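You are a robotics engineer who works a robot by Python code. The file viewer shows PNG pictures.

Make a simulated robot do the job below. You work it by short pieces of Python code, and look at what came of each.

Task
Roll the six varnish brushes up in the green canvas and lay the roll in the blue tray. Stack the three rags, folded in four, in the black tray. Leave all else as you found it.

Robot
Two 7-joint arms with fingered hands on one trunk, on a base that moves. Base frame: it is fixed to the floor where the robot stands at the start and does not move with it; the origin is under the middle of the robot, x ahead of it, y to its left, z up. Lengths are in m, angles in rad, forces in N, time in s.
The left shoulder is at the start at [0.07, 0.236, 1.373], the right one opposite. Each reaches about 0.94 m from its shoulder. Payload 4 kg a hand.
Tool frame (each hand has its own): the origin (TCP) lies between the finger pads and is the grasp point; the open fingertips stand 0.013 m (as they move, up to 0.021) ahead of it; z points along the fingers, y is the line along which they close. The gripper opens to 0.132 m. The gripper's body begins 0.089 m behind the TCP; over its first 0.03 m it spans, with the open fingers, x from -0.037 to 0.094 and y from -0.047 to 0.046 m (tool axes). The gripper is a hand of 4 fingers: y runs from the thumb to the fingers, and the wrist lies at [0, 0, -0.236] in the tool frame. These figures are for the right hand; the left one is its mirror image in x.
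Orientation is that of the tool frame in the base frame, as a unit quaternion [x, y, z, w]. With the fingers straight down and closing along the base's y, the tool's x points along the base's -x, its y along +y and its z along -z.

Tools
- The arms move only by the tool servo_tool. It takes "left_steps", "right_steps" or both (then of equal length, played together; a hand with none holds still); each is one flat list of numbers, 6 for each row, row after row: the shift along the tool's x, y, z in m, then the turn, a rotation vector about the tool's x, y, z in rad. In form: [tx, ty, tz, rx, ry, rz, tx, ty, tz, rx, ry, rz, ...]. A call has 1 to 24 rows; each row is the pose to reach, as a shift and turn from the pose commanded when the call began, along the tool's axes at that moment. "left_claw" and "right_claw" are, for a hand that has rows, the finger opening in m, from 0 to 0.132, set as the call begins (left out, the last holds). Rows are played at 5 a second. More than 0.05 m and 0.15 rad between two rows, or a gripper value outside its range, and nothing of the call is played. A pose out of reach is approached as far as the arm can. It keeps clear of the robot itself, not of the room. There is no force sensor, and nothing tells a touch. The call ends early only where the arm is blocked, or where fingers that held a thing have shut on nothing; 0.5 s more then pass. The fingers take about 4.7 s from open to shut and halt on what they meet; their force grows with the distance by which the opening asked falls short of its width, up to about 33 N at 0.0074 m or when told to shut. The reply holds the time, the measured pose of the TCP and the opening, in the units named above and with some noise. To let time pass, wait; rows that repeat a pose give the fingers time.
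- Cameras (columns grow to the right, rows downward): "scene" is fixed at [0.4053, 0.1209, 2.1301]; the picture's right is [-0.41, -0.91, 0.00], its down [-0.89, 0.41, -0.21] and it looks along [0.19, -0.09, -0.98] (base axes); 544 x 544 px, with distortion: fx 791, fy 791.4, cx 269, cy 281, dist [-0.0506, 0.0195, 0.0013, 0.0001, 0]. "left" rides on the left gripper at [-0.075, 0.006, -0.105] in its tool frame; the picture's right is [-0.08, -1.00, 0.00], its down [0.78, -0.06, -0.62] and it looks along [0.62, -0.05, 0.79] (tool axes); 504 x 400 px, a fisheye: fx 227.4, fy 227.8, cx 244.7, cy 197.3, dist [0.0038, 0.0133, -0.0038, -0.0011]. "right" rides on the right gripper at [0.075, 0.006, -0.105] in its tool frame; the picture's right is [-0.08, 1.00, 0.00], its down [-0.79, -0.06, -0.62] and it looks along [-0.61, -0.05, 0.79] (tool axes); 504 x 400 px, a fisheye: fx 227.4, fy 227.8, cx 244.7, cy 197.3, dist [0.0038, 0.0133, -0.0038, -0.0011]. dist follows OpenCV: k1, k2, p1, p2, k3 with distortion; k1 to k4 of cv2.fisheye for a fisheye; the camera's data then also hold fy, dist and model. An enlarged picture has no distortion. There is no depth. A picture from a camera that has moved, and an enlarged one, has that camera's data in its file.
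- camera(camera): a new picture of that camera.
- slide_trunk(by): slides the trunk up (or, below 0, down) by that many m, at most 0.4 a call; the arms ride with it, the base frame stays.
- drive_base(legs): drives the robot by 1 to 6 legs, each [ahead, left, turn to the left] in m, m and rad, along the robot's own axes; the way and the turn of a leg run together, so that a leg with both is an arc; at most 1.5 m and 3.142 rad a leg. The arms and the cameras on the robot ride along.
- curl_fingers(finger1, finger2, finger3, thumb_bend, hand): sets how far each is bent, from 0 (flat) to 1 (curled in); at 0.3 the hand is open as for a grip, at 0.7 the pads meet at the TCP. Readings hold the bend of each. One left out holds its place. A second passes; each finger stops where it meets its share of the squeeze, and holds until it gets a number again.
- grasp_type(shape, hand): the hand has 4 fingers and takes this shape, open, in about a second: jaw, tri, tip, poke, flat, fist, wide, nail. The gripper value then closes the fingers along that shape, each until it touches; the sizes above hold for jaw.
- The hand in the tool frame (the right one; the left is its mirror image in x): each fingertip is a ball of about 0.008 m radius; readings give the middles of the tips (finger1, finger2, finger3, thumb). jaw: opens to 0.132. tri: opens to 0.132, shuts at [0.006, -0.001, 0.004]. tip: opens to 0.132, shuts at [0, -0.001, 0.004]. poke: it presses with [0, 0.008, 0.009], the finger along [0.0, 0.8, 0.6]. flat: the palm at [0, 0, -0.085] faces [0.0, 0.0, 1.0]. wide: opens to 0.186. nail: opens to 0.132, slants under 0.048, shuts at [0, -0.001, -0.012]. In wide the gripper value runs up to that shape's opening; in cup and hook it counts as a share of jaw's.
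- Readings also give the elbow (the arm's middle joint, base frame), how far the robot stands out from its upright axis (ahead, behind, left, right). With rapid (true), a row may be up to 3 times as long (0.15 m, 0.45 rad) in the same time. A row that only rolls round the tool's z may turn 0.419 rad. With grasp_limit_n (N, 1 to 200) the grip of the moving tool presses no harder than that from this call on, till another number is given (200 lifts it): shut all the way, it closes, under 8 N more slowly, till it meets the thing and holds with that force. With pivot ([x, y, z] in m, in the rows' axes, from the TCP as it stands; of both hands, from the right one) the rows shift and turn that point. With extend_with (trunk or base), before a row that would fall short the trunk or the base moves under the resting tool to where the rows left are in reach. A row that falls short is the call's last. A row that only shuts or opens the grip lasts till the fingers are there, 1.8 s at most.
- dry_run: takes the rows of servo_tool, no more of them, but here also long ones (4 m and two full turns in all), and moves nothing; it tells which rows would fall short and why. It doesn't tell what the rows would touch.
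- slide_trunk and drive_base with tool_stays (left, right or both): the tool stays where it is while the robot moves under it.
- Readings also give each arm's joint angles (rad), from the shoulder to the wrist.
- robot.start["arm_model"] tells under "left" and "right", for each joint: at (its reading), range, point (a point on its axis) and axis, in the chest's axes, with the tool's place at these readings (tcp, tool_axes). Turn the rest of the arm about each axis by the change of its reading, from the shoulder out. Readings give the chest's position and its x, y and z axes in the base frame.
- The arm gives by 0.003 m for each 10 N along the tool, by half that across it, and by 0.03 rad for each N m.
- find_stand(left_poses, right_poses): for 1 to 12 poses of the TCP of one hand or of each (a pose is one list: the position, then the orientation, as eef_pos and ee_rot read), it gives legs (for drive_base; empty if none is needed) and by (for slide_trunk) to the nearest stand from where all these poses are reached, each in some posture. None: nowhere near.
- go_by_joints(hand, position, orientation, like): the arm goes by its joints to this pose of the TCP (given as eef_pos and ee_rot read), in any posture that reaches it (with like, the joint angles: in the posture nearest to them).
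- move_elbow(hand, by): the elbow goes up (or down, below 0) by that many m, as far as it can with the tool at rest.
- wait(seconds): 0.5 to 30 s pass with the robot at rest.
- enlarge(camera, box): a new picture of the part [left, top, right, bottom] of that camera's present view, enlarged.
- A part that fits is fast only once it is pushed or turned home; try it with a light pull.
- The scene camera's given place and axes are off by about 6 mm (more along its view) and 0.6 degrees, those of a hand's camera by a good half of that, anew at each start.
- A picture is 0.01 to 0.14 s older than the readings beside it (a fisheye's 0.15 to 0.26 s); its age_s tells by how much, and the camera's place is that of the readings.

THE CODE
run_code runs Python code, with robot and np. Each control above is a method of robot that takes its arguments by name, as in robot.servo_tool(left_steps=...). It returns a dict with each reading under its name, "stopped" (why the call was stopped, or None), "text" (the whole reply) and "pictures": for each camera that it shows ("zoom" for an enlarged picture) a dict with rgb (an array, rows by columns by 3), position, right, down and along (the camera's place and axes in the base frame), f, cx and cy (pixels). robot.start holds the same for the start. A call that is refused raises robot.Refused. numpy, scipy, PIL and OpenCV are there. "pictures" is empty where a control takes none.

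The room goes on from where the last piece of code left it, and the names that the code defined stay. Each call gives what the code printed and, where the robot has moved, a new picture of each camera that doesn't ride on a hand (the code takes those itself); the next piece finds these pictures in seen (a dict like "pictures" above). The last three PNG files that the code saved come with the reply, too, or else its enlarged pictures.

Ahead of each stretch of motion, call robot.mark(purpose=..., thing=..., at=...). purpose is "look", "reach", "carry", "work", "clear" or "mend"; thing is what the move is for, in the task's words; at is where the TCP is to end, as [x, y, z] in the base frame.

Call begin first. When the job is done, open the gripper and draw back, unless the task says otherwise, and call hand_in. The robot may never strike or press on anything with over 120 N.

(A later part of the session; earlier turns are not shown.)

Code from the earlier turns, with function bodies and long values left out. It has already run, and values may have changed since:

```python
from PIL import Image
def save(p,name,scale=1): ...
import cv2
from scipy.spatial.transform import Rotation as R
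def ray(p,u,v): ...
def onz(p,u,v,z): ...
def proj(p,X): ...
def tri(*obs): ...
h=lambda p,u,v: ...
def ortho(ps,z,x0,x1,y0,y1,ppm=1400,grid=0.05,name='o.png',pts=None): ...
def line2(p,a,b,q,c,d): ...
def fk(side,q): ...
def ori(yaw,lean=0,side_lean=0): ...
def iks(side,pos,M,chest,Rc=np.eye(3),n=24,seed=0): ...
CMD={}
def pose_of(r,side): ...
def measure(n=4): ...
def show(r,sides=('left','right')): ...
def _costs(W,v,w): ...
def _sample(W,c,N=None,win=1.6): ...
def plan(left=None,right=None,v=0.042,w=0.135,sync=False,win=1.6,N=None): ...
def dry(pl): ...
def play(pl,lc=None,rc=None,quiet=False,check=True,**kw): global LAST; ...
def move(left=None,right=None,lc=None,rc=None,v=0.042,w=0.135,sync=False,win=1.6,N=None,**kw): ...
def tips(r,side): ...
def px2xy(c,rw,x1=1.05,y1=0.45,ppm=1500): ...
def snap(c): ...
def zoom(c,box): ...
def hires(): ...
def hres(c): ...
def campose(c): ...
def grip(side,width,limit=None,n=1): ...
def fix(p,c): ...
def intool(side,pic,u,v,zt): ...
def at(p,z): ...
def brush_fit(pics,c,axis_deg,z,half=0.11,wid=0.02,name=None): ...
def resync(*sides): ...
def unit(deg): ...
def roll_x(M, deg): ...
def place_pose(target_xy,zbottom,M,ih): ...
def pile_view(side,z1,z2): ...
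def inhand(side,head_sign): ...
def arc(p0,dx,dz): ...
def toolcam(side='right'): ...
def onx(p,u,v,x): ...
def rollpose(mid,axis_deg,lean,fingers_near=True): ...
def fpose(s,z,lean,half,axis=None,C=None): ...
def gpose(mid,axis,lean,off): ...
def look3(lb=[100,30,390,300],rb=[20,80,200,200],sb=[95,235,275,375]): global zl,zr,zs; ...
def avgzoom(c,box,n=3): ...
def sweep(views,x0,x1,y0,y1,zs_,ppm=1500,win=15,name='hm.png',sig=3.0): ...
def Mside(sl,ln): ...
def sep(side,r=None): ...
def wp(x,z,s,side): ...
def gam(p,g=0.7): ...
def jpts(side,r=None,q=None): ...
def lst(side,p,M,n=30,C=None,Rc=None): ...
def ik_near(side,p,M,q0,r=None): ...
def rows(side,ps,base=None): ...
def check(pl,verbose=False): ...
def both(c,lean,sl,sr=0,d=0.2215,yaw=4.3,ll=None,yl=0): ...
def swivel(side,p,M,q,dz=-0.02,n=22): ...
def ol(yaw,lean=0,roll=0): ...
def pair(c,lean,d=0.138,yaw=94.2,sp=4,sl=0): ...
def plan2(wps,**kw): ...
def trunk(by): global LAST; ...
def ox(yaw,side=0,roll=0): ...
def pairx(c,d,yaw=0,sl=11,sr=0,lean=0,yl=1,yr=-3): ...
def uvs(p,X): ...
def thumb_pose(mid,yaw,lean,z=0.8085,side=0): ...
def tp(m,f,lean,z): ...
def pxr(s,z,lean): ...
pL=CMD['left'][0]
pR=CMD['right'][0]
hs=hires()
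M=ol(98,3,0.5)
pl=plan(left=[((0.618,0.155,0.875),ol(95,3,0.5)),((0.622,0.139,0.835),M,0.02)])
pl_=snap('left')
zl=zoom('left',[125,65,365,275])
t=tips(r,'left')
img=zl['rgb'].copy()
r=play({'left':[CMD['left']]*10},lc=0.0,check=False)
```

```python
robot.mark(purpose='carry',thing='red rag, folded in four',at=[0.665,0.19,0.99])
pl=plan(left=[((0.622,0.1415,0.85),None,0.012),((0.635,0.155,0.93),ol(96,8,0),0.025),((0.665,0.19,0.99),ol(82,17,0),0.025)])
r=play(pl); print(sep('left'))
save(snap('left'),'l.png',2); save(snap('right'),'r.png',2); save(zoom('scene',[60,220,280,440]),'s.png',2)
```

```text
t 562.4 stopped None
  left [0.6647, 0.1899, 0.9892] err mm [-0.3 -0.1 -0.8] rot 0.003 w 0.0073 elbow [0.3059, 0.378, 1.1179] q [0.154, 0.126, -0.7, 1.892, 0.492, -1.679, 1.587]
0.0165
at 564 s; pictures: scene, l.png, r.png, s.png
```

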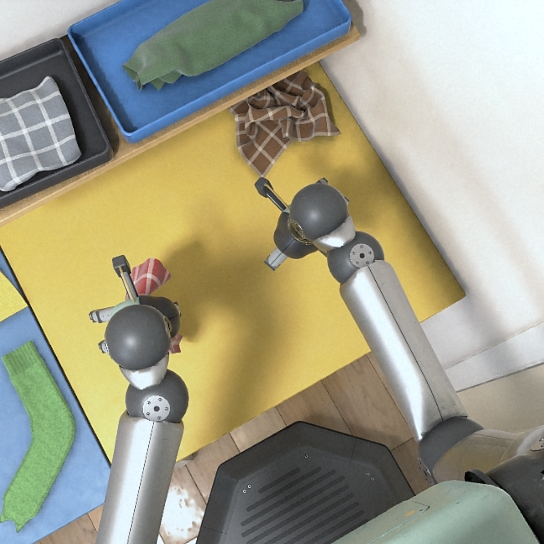

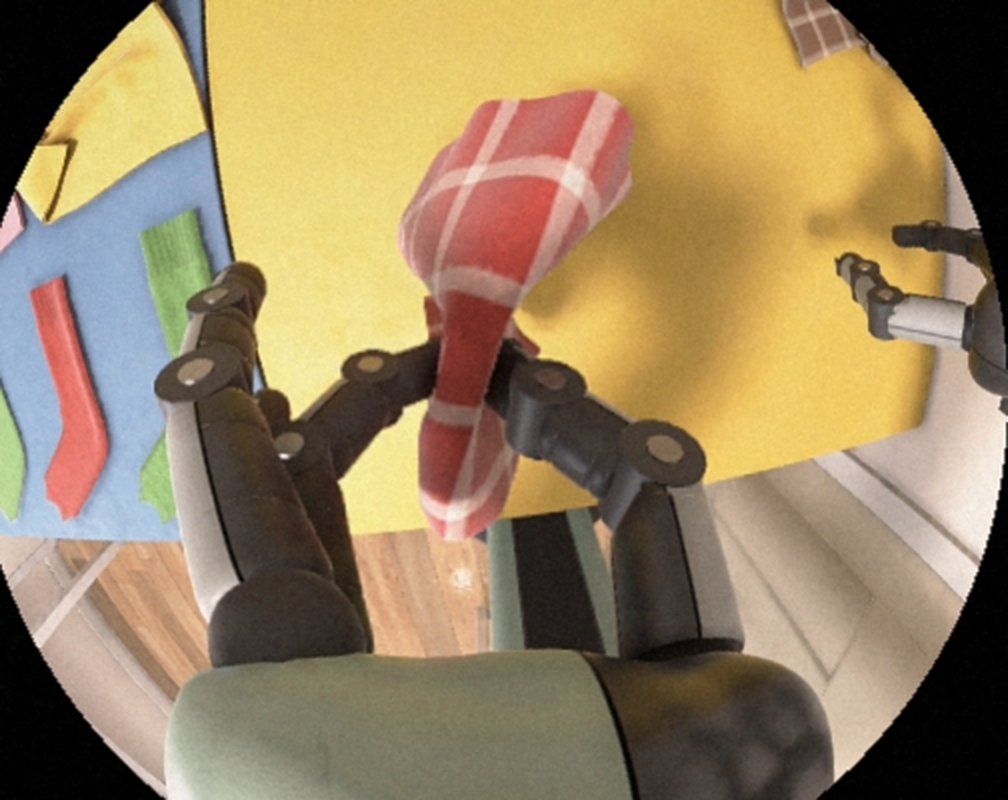

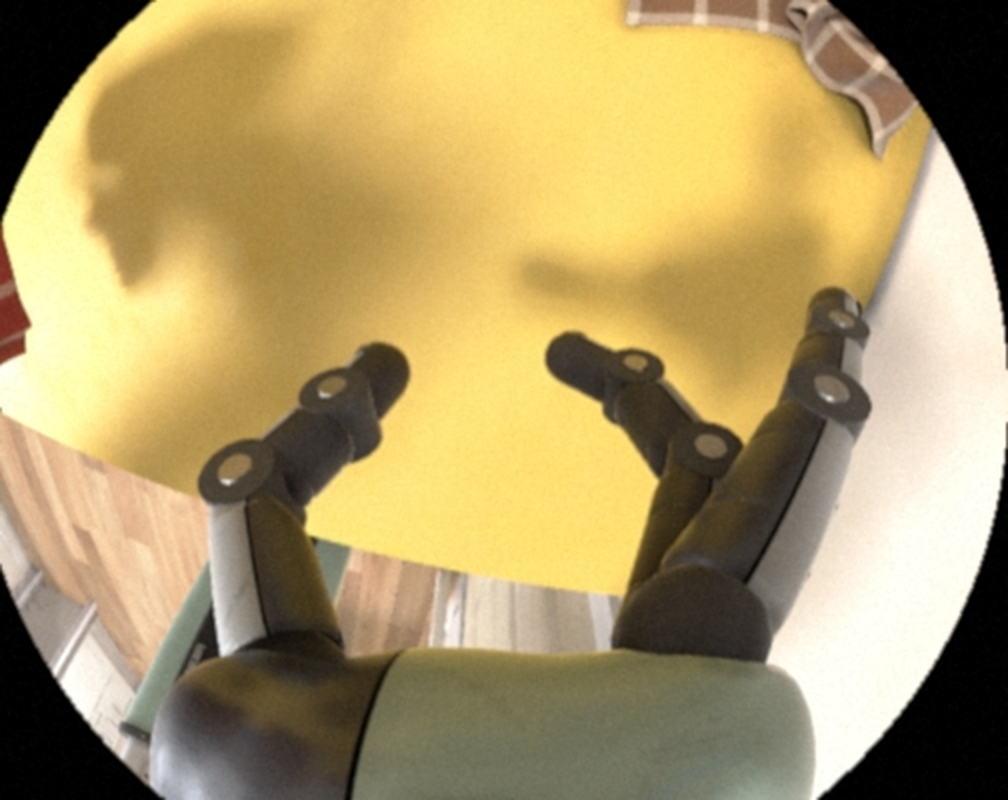

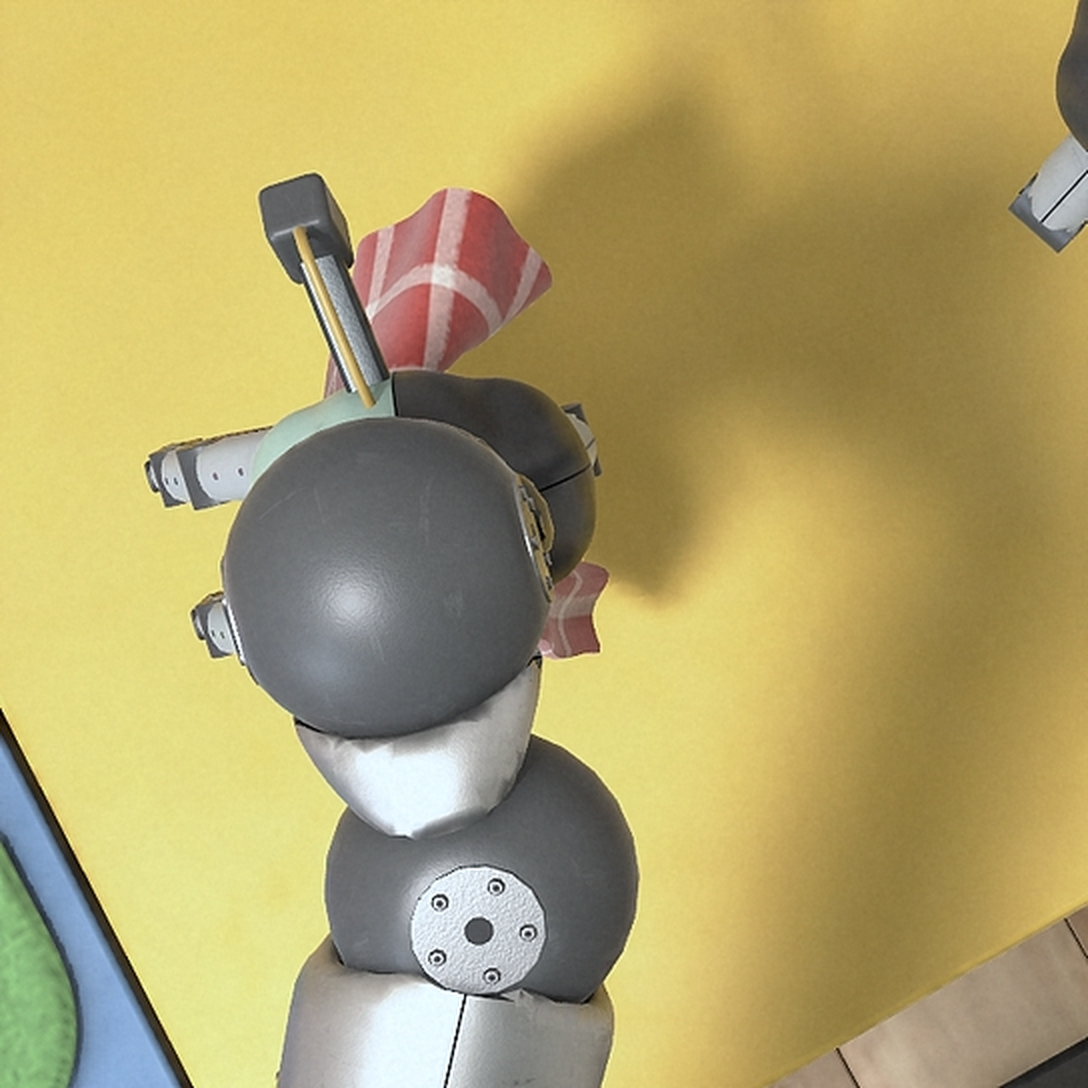

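```python
robot.mark(purpose='carry',thing='red rag to the black tray',at=[0.972,0.270,1.285])
pl=plan(left=[((0.69,0.22,1.075),ori(56,30)),((0.715,0.24,1.19),ori(27,43)),((0.765,0.255,1.295),ori(7,50)),((0.87,0.265,1.315),ori(2,54)),((0.972,0.270,1.285),ori(2,57),0.03)])
print(len(pl['left']),check(pl,False))
r=play(pl); print(sep('left'),tips(r,'left').round(3))
zl=avgzoom('left',[130,10,430,310],2); save(gam(zl,0.75),'l.png',2); zs=avgzoom('scene',[0,0,160,160],2); save(gam(zs,0.8),'s.png',2)
```

```text
19 {'left': (np.float64(0.0), np.float64(0.19), np.float64(0.38))}
t 568.3 stopped None
  left [0.9713, 0.2713, 1.2845] err mm [-0.7  1.3 -0.5] rot 0.007 w 0.0073 elbow [0.493, 0.3949, 1.2311] q [0.784, 0.117, -0.482, 1.553, 0.007, -1.311, 0.45]
0.0165 [[1.018 0.249 1.347]
 [0.984 0.272 1.297]
 [1.016 0.295 1.349]
 [0.973 0.271 1.284]]
at 569 s; pictures: scene, l.png, s.png
```

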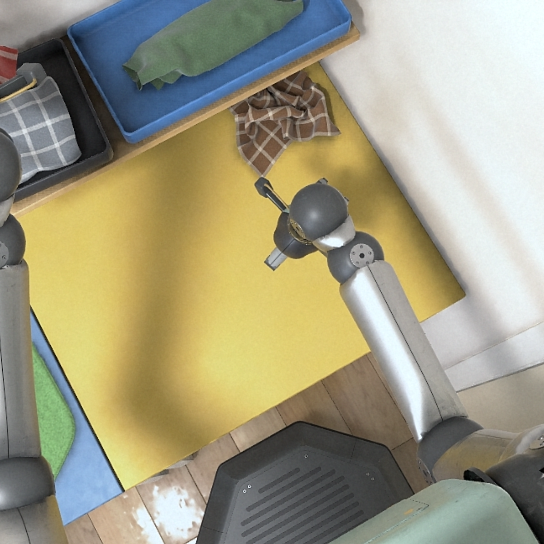

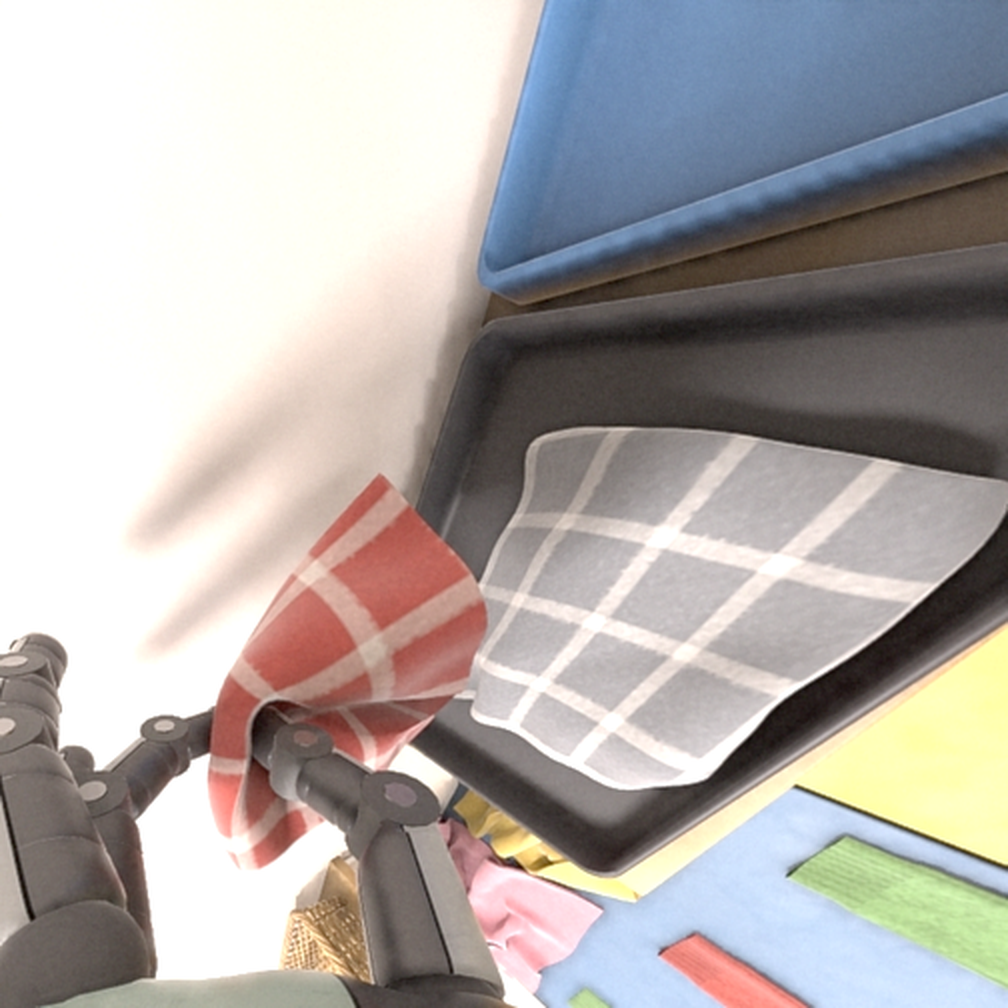

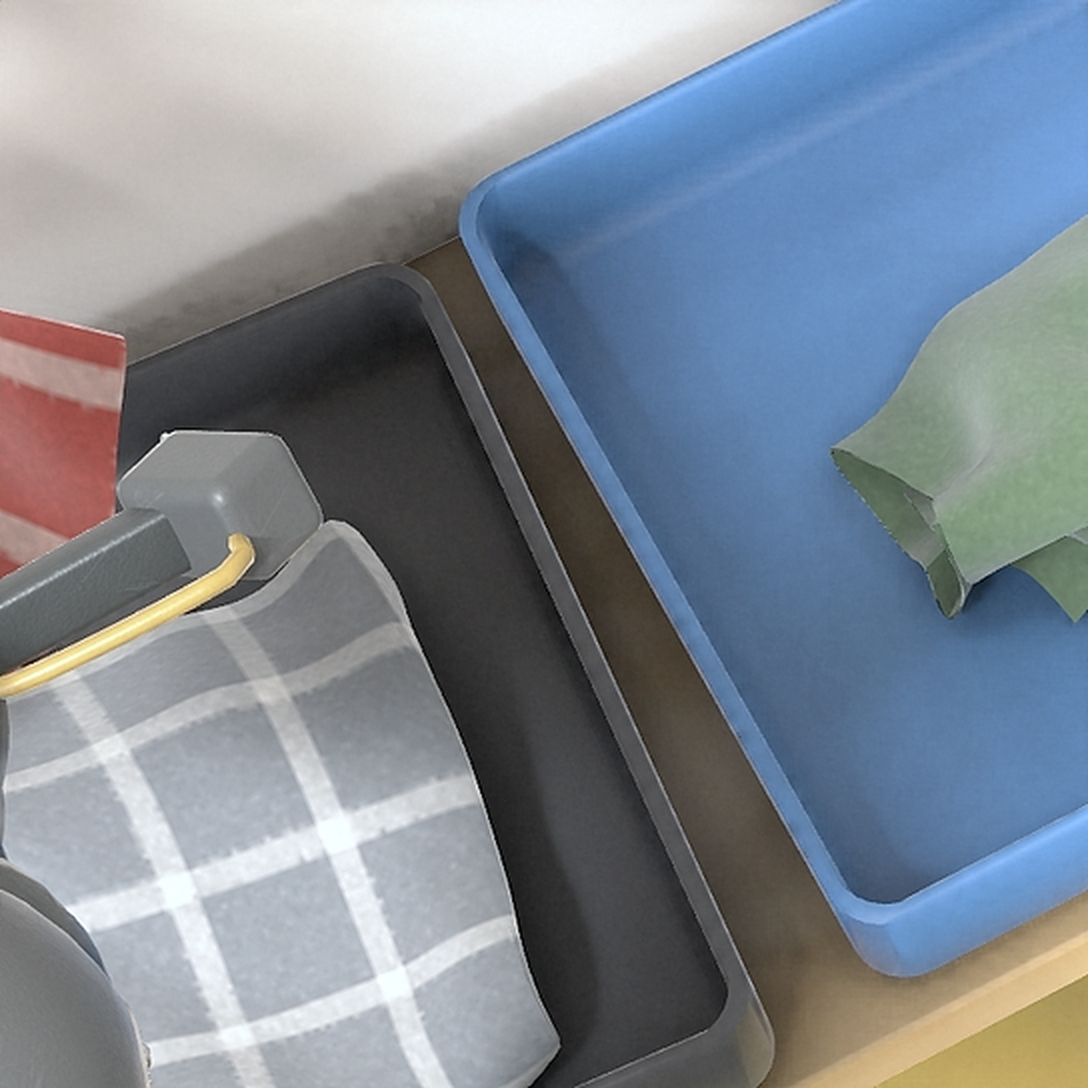

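```python
print('apex',tri(h(zl,383,475),h(zs,125,337)))
print('st',tri(h(zl,398,497),h(zs,122,385)))
print('st2',tri(h(zl,468,585),h(zs,35,545)))
zl2=avgzoom('left',[190,130,330,280],3); save(gam(zl2,0.7),'l.png',2)
ortho([snap('left'),zl],1.128,0.82,1.10,0.12,0.40,ppm=3200,grid=0.02,name='o.png')
save(snap('right'),'r.png',2)
```

```text
apex (array([0.988 , 0.1984, 1.2385]), [0.0035, 0.0035])
st (array([0.9831, 0.2032, 1.2334]), [0.0031, 0.0031])
st2 (array([0.9758, 0.2321, 1.194 ]), [0.0081, 0.0081])
at 569 s; pictures: l.png, o.png, r.png
```

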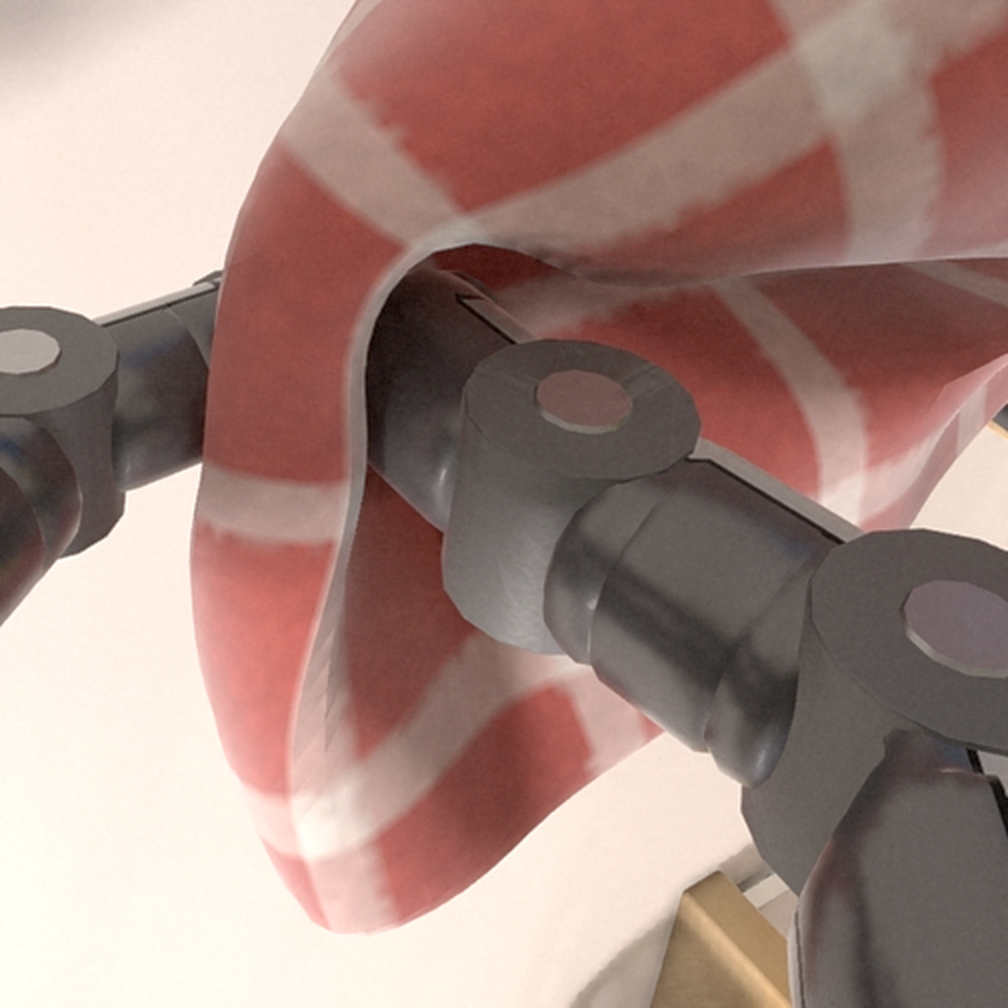

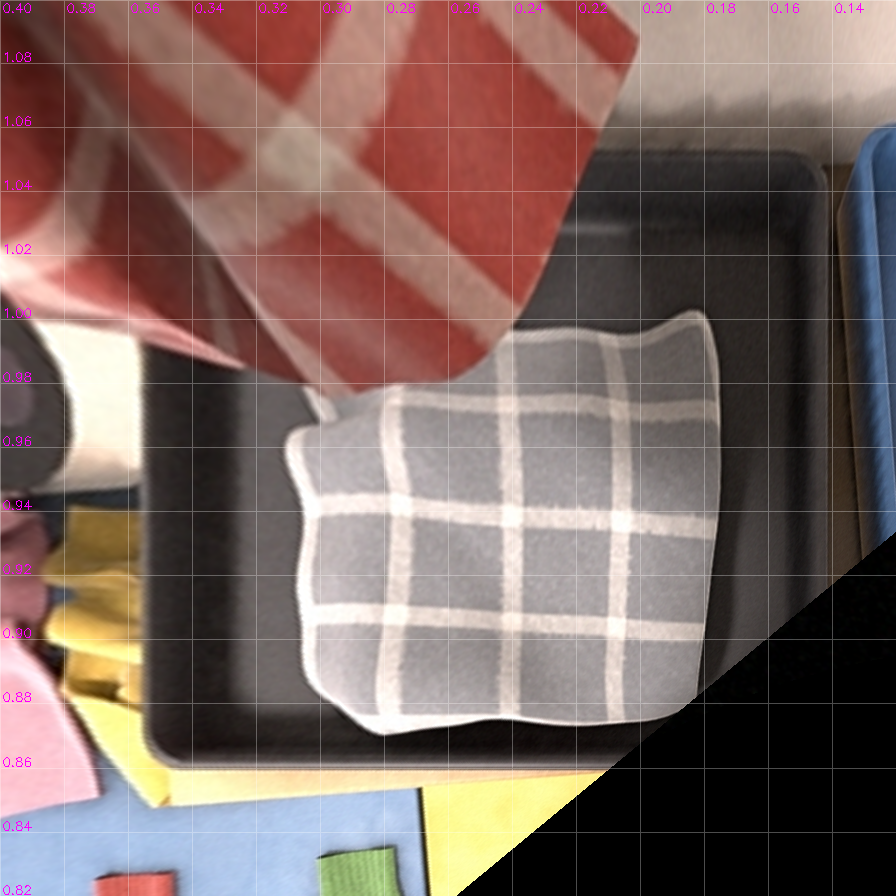

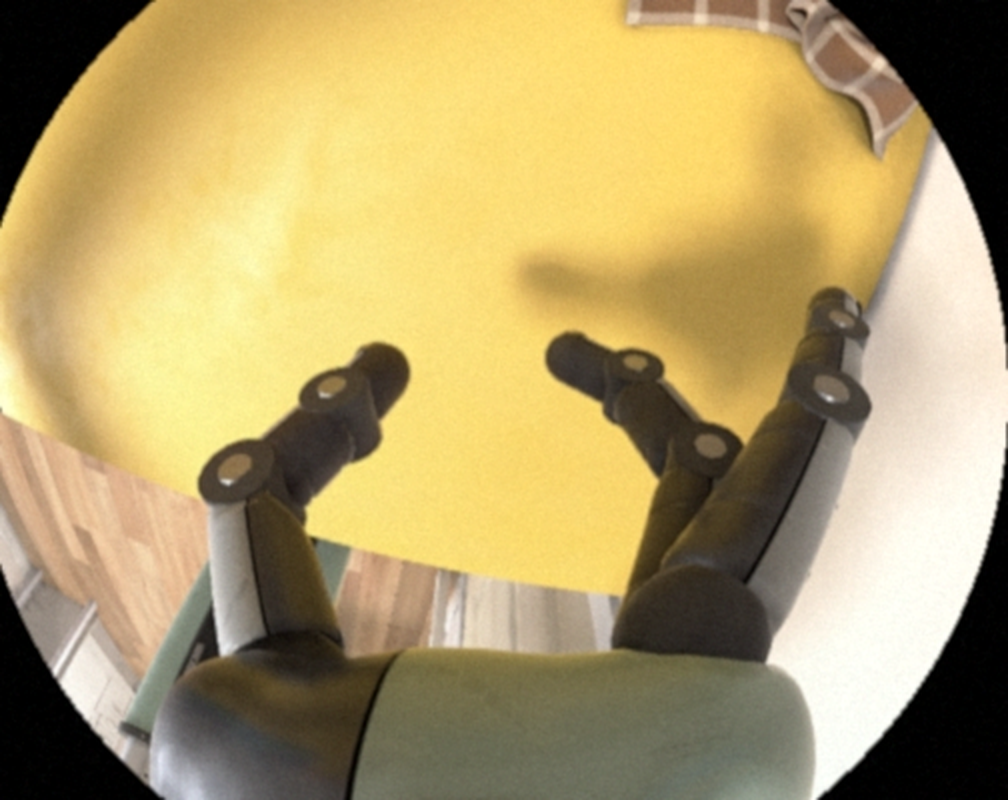

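```python
def ot(yaw,lean,tilt):
    M=ori(yaw,lean); a=M@R.from_rotvec([0,np.radians(tilt),0]).as_matrix(); b=M@R.from_rotvec([0,-np.radians(tilt),0]).as_matrix()
    return a if (-a[:,0])[2]*np.sign(tilt)>(-b[:,0])[2]*np.sign(tilt) else b   # the camera side (-x of the left tool) goes up
Mt=ot(2,54,18); print(Mt.round(2))
pl=plan(left=[((0.988,0.266,1.264),Mt,0.012)])
print(check(pl,False),dry(pl))
```

```text
[[ 0.2   0.59  0.78]
 [ 0.97  0.   -0.25]
 [-0.15  0.81 -0.57]]
{'left': (np.float64(0.0), np.float64(0.24), np.float64(0.31))} every row is in reach
left fingertips at the last pose, as now bent (base frame): [[1.031, 0.244, 1.328], [1.0, 0.266, 1.277], [1.041, 0.288, 1.321], [0.989, 0.266, 1.264]]
at 569 s; pictures: scene
```

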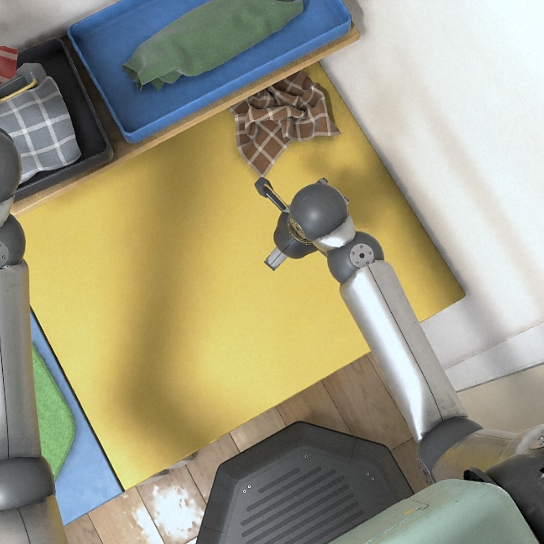

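```python
robot.mark(purpose='carry',thing='red rag onto the stack',at=[0.902,0.268,1.172])
r=move(left=[((0.984,0.266,1.264),Mt,0.012)]); print(sep('left'))
zl=avgzoom('left',[150,60,400,310],2); save(gam(zl,0.75),'l.png',2); zs=avgzoom('scene',[0,0,160,160],2); save(gam(zs,0.8),'s.png',2)
```

```text
t 570.0 stopped None
  left [0.9833, 0.2672, 1.2637] err mm [-0.7  1.2 -0.3] rot 0.005 w 0.0073 elbow [0.4869, 0.3069, 1.2239] q [0.733, -0.19, 0.134, 1.449, -0.475, -1.237, 0.243]
0.0165
at 571 s; pictures: scene, l.png, s.png
```

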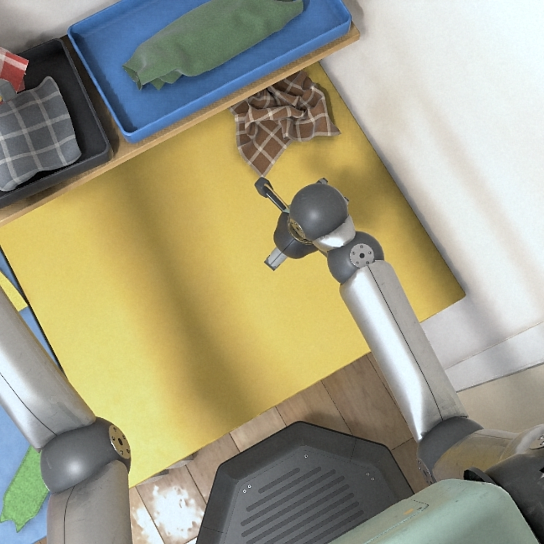

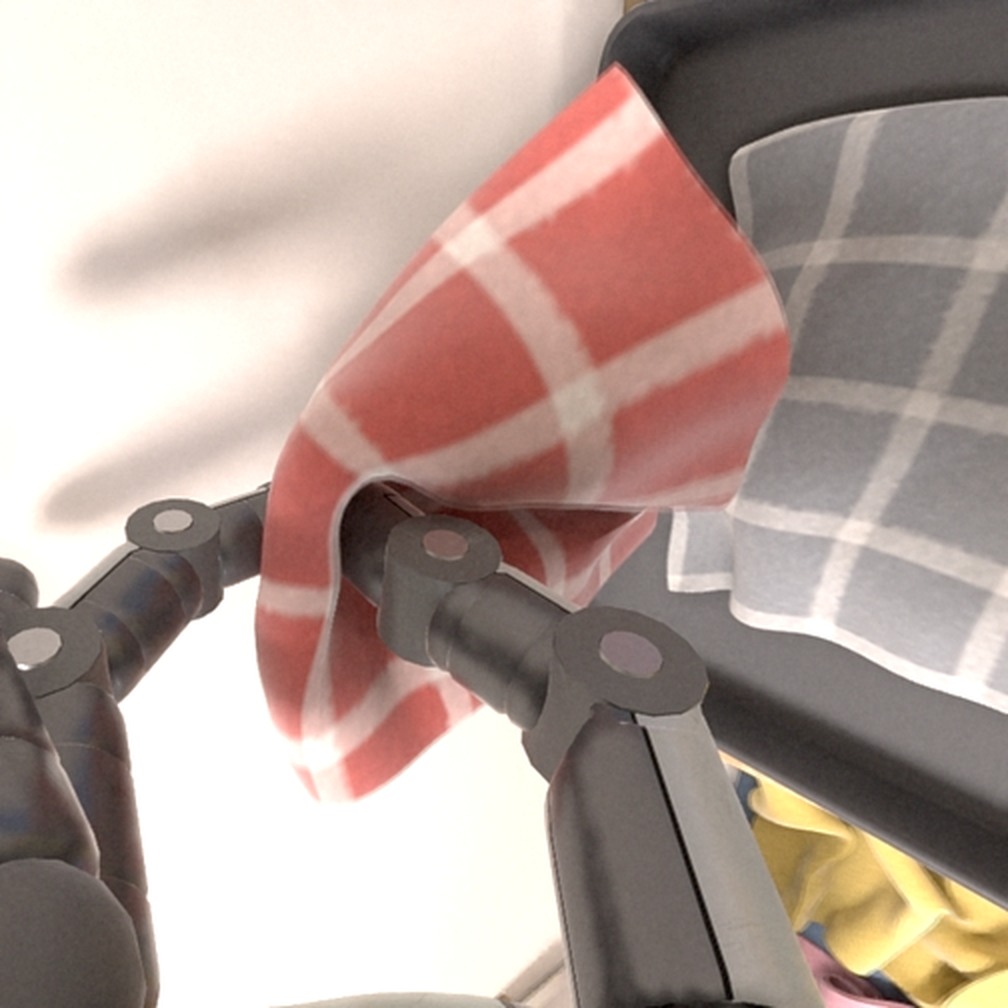

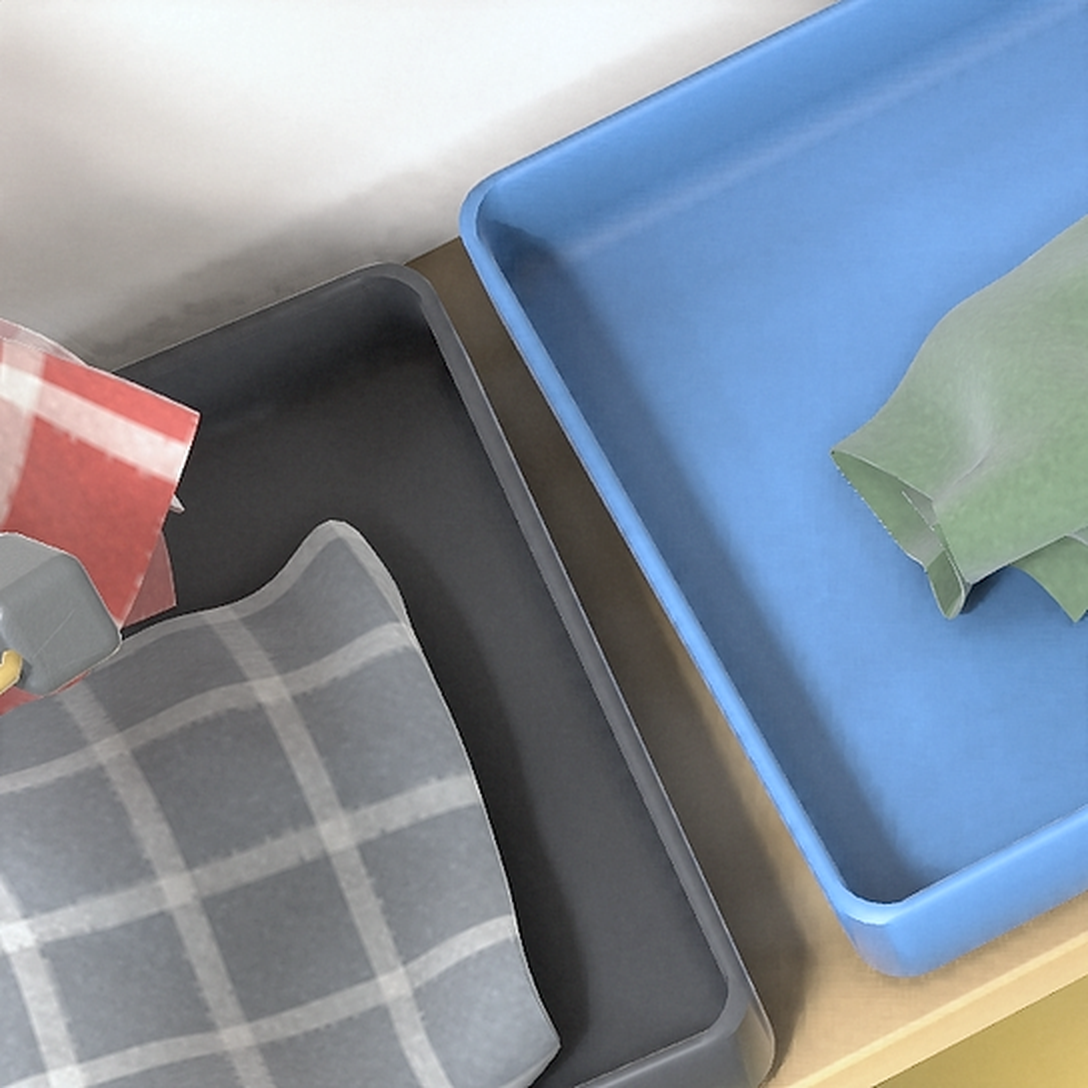

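```python
pl=plan(left=[((0.980,0.266,1.248),Mt,0.012),((0.945,0.266,1.226),ot(2,50,16),0.016),((0.916,0.266,1.198),ot(2,43,13),0.014),((0.903,0.266,1.174),ot(2,36,9),0.012)])
print(check(pl,False)); r=play(pl); print(sep('left'))
zl=avgzoom('left',[110,20,390,300],2); save(gam(zl,0.75),'l.png',2); zs=avgzoom('scene',[0,40,160,200],2); save(gam(zs,0.8),'s.png',2)
```

```text
{'left': (np.float64(0.0), np.float64(0.21), np.float64(0.3))}
t 573.1 stopped None
  left [0.9025, 0.2666, 1.1734] err mm [-0.5  0.6 -0.6] rot 0.005 w 0.0073 elbow [0.4521, 0.3159, 1.19] q [0.592, -0.14, -0.038, 1.574, -0.375, -1.539, 0.37]
0.0165
at 573 s; pictures: scene, l.png, s.png
```

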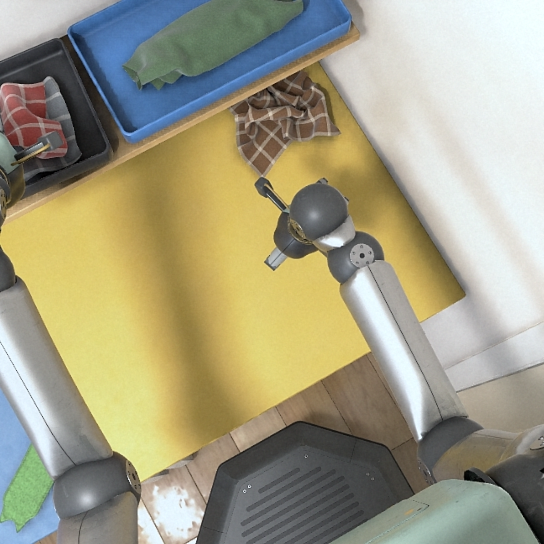

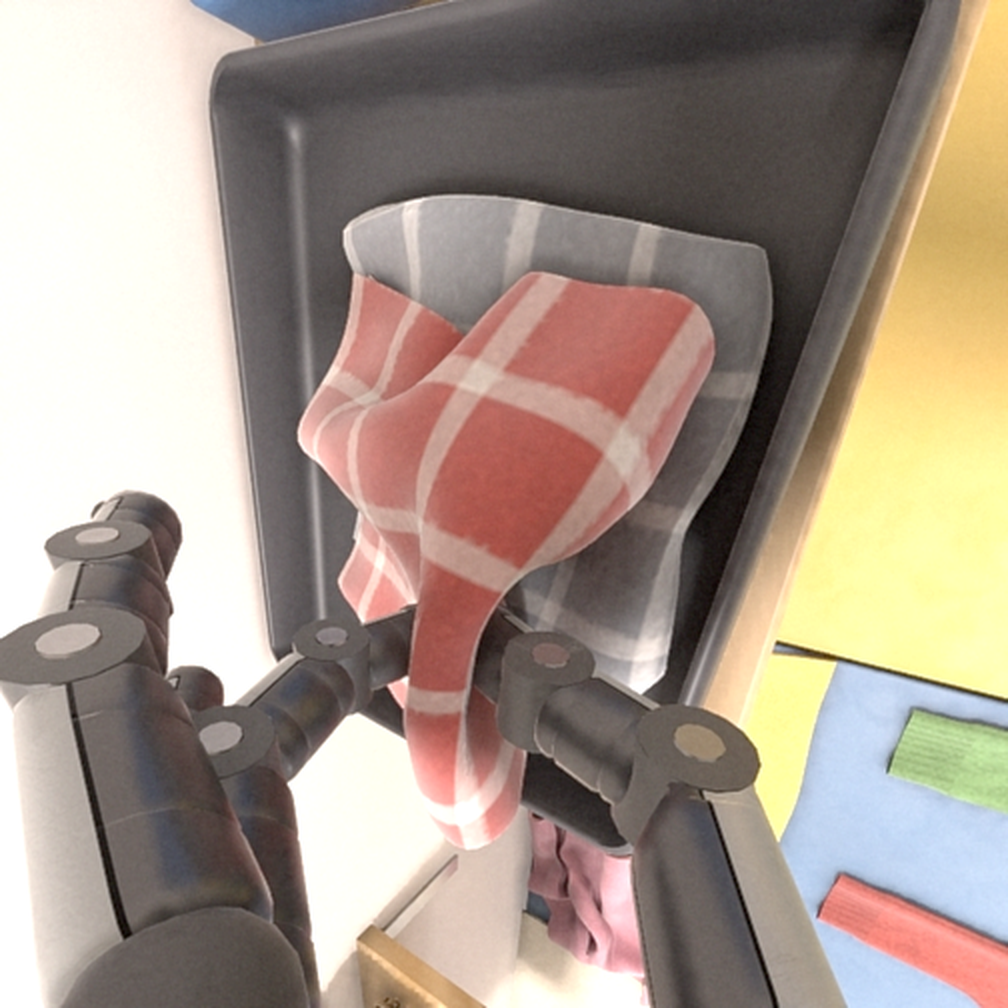

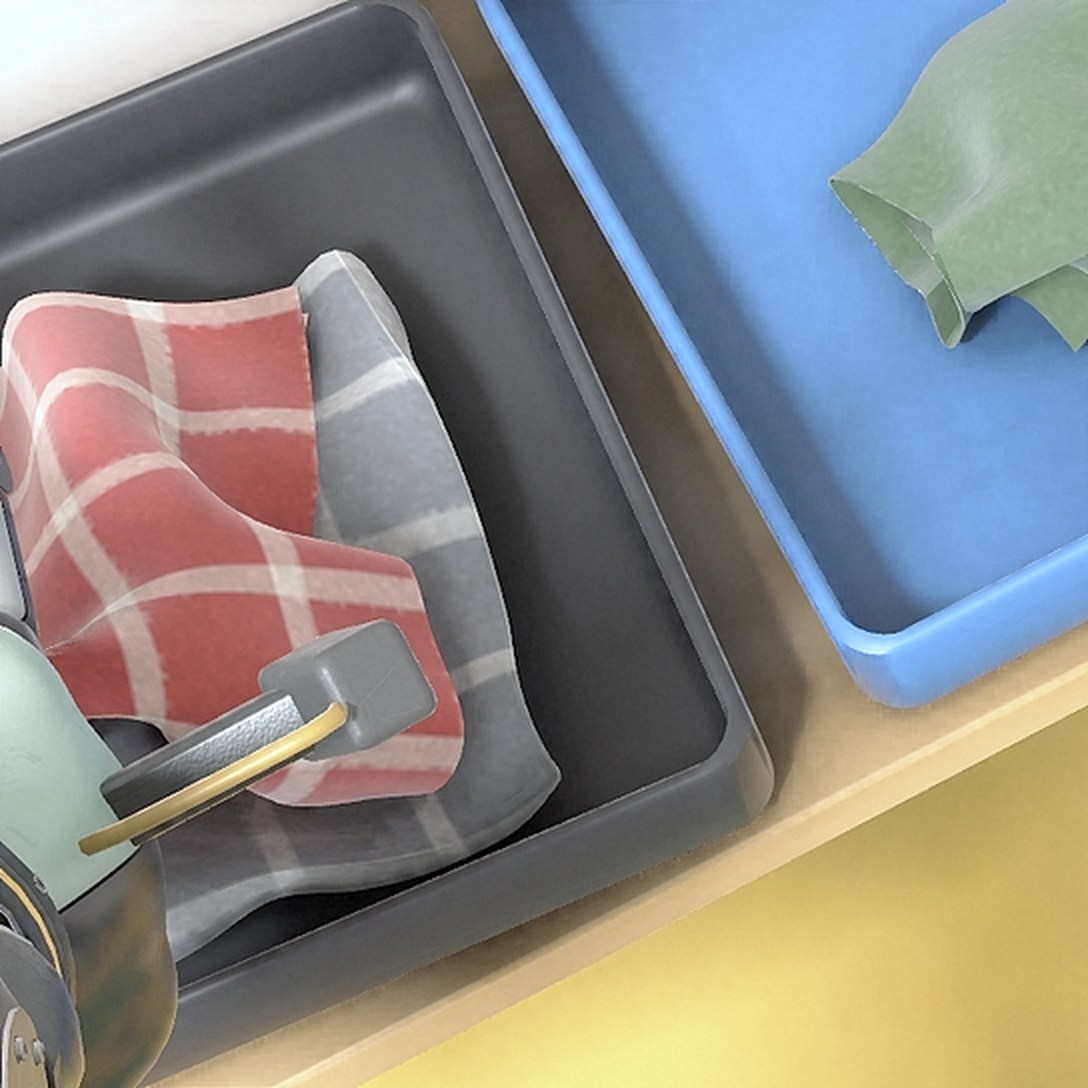

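```python
r=move(left=[((0.895,0.266,1.154),ot(2,27,4),0.008)])
zl=avgzoom('left',[110,20,390,300],2); save(gam(zl,0.75),'l0.png',2)
robot.mark(purpose='clear',thing='red rag on the stack',at=[0.84,0.255,1.245])
r=move(left=[((0.897,0.266,1.159),None,0.001,3),((0.895,0.266,1.195),ot(2,28,2),0.012),((0.84,0.255,1.245),ori(3,40),0.025)],lc=0.022)
zl=avgzoom('left',[130,40,370,280],2); save(gam(zl,0.7),'l.png',2); zs=avgzoom('scene',[0,40,160,200],2); save(gam(zs,0.8),'s.png',2)
```

```text
t 574.5 stopped None
  left [0.8938, 0.267, 1.154] err mm [-1.2  1.   0. ] rot 0.006 w 0.0073 elbow [0.4689, 0.3228, 1.203] q [0.654, -0.117, -0.11, 1.471, -0.332, -1.662, 0.421]
t 578.1 stopped None
  left [0.8394, 0.2553, 1.2445] err mm [-0.6  0.3 -0.5] rot 0.005 w 0.023 elbow [0.4451, 0.3479, 1.182] q [0.571, -0.023, -0.293, 1.883, -0.311, -1.772, 0.569]
at 578 s; pictures: scene, l0.png, l.png, s.png
```

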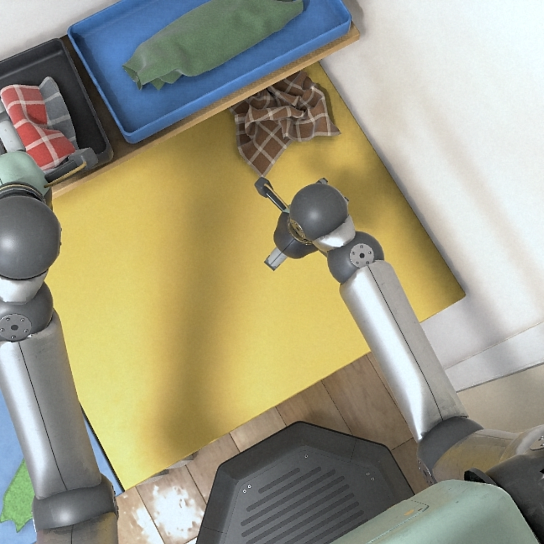

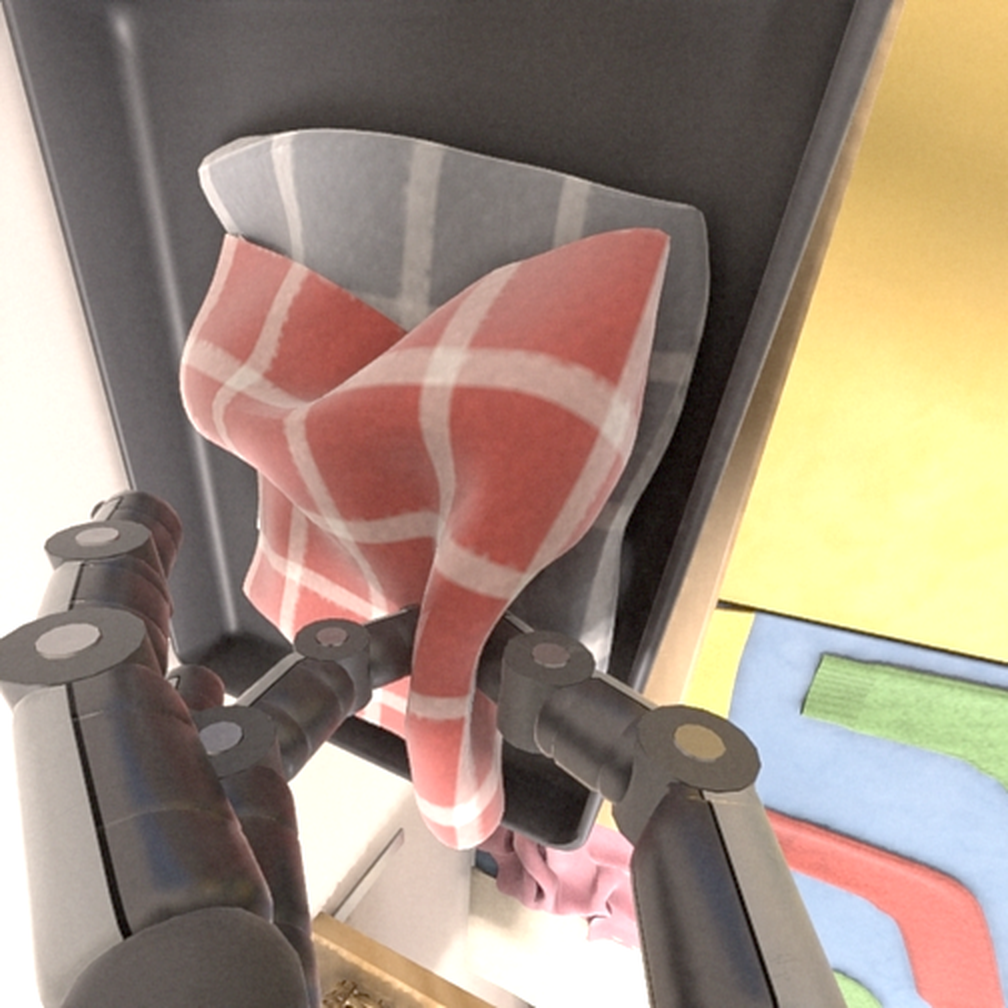

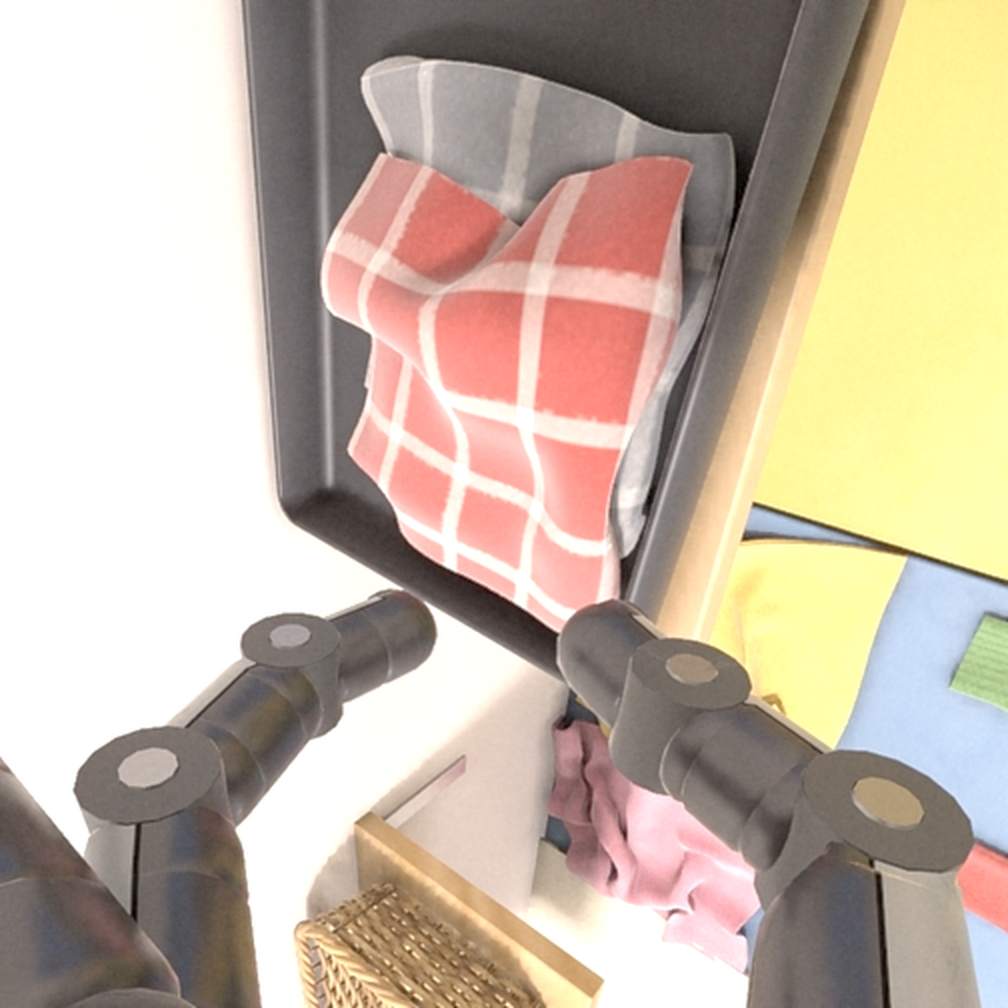

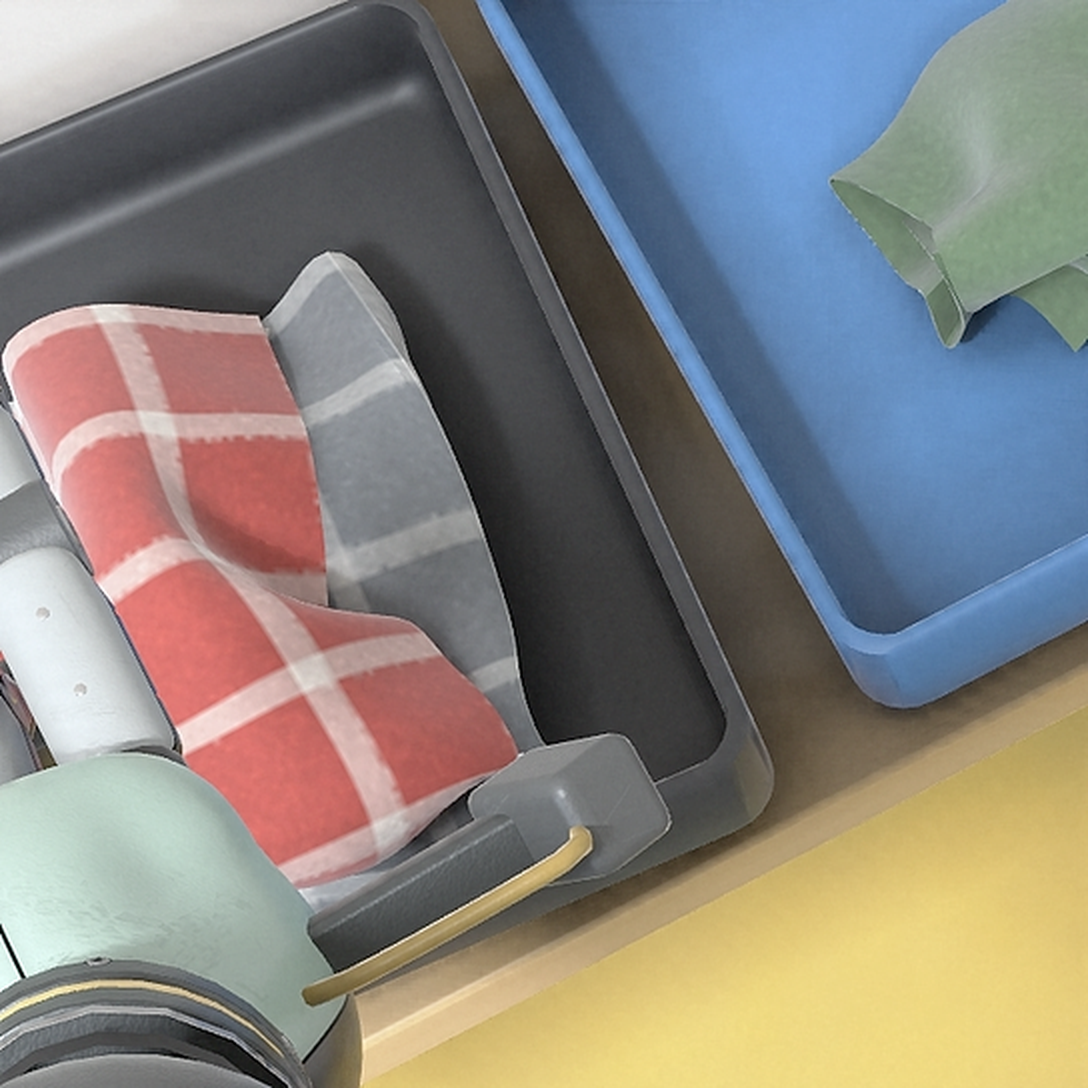

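```python
for nm,a,b in [('corner',(386,154),(263,317)),('band/st1',(345,245),(112,312)),('st1/st1',(377,265),(160,425)),('edge st1',(428,170),(303,425)),('st2/st1',(432,298),(195,548)),('st3/st1',(540,278),(315,678)),('edge st3',(575,177),(428,642)),('spine end',(690,165),(515,757)),('st4/st1',(665,300),(390,830))]:
    print(nm,tri(h(zl,*a),h(zs,*b)))
ortho([snap('left'),zl],1.145,0.82,1.08,0.12,0.40,ppm=3400,grid=0.02,name='o.png')
```

```text
corner (array([1.0018, 0.2034, 1.1163]), [0.0031, 0.0031])
band/st1 (array([1.0099, 0.231 , 1.1275]), [0.0025, 0.0025])
st1/st1 (array([0.9706, 0.2284, 1.1486]), [0.0027, 0.0027])
edge st1 (array([0.9675, 0.2032, 1.1314]), [0.0031, 0.0031])
st2/st1 (array([0.9404, 0.2308, 1.154 ]), [0.0029, 0.0029])
st3/st1 (array([0.9132, 0.2208, 1.1379]), [0.0029, 0.0029])
edge st3 (array([0.9119, 0.197 , 1.133 ]), [0.0031, 0.0031])
spine end (array([0.8426, 0.1849, 1.2114]), [0.0031, 0.0031])
st4/st1 (array([0.9027, 0.2271, 1.0792]), [0.0003, 0.0003])
at 578 s; pictures: o.png
```

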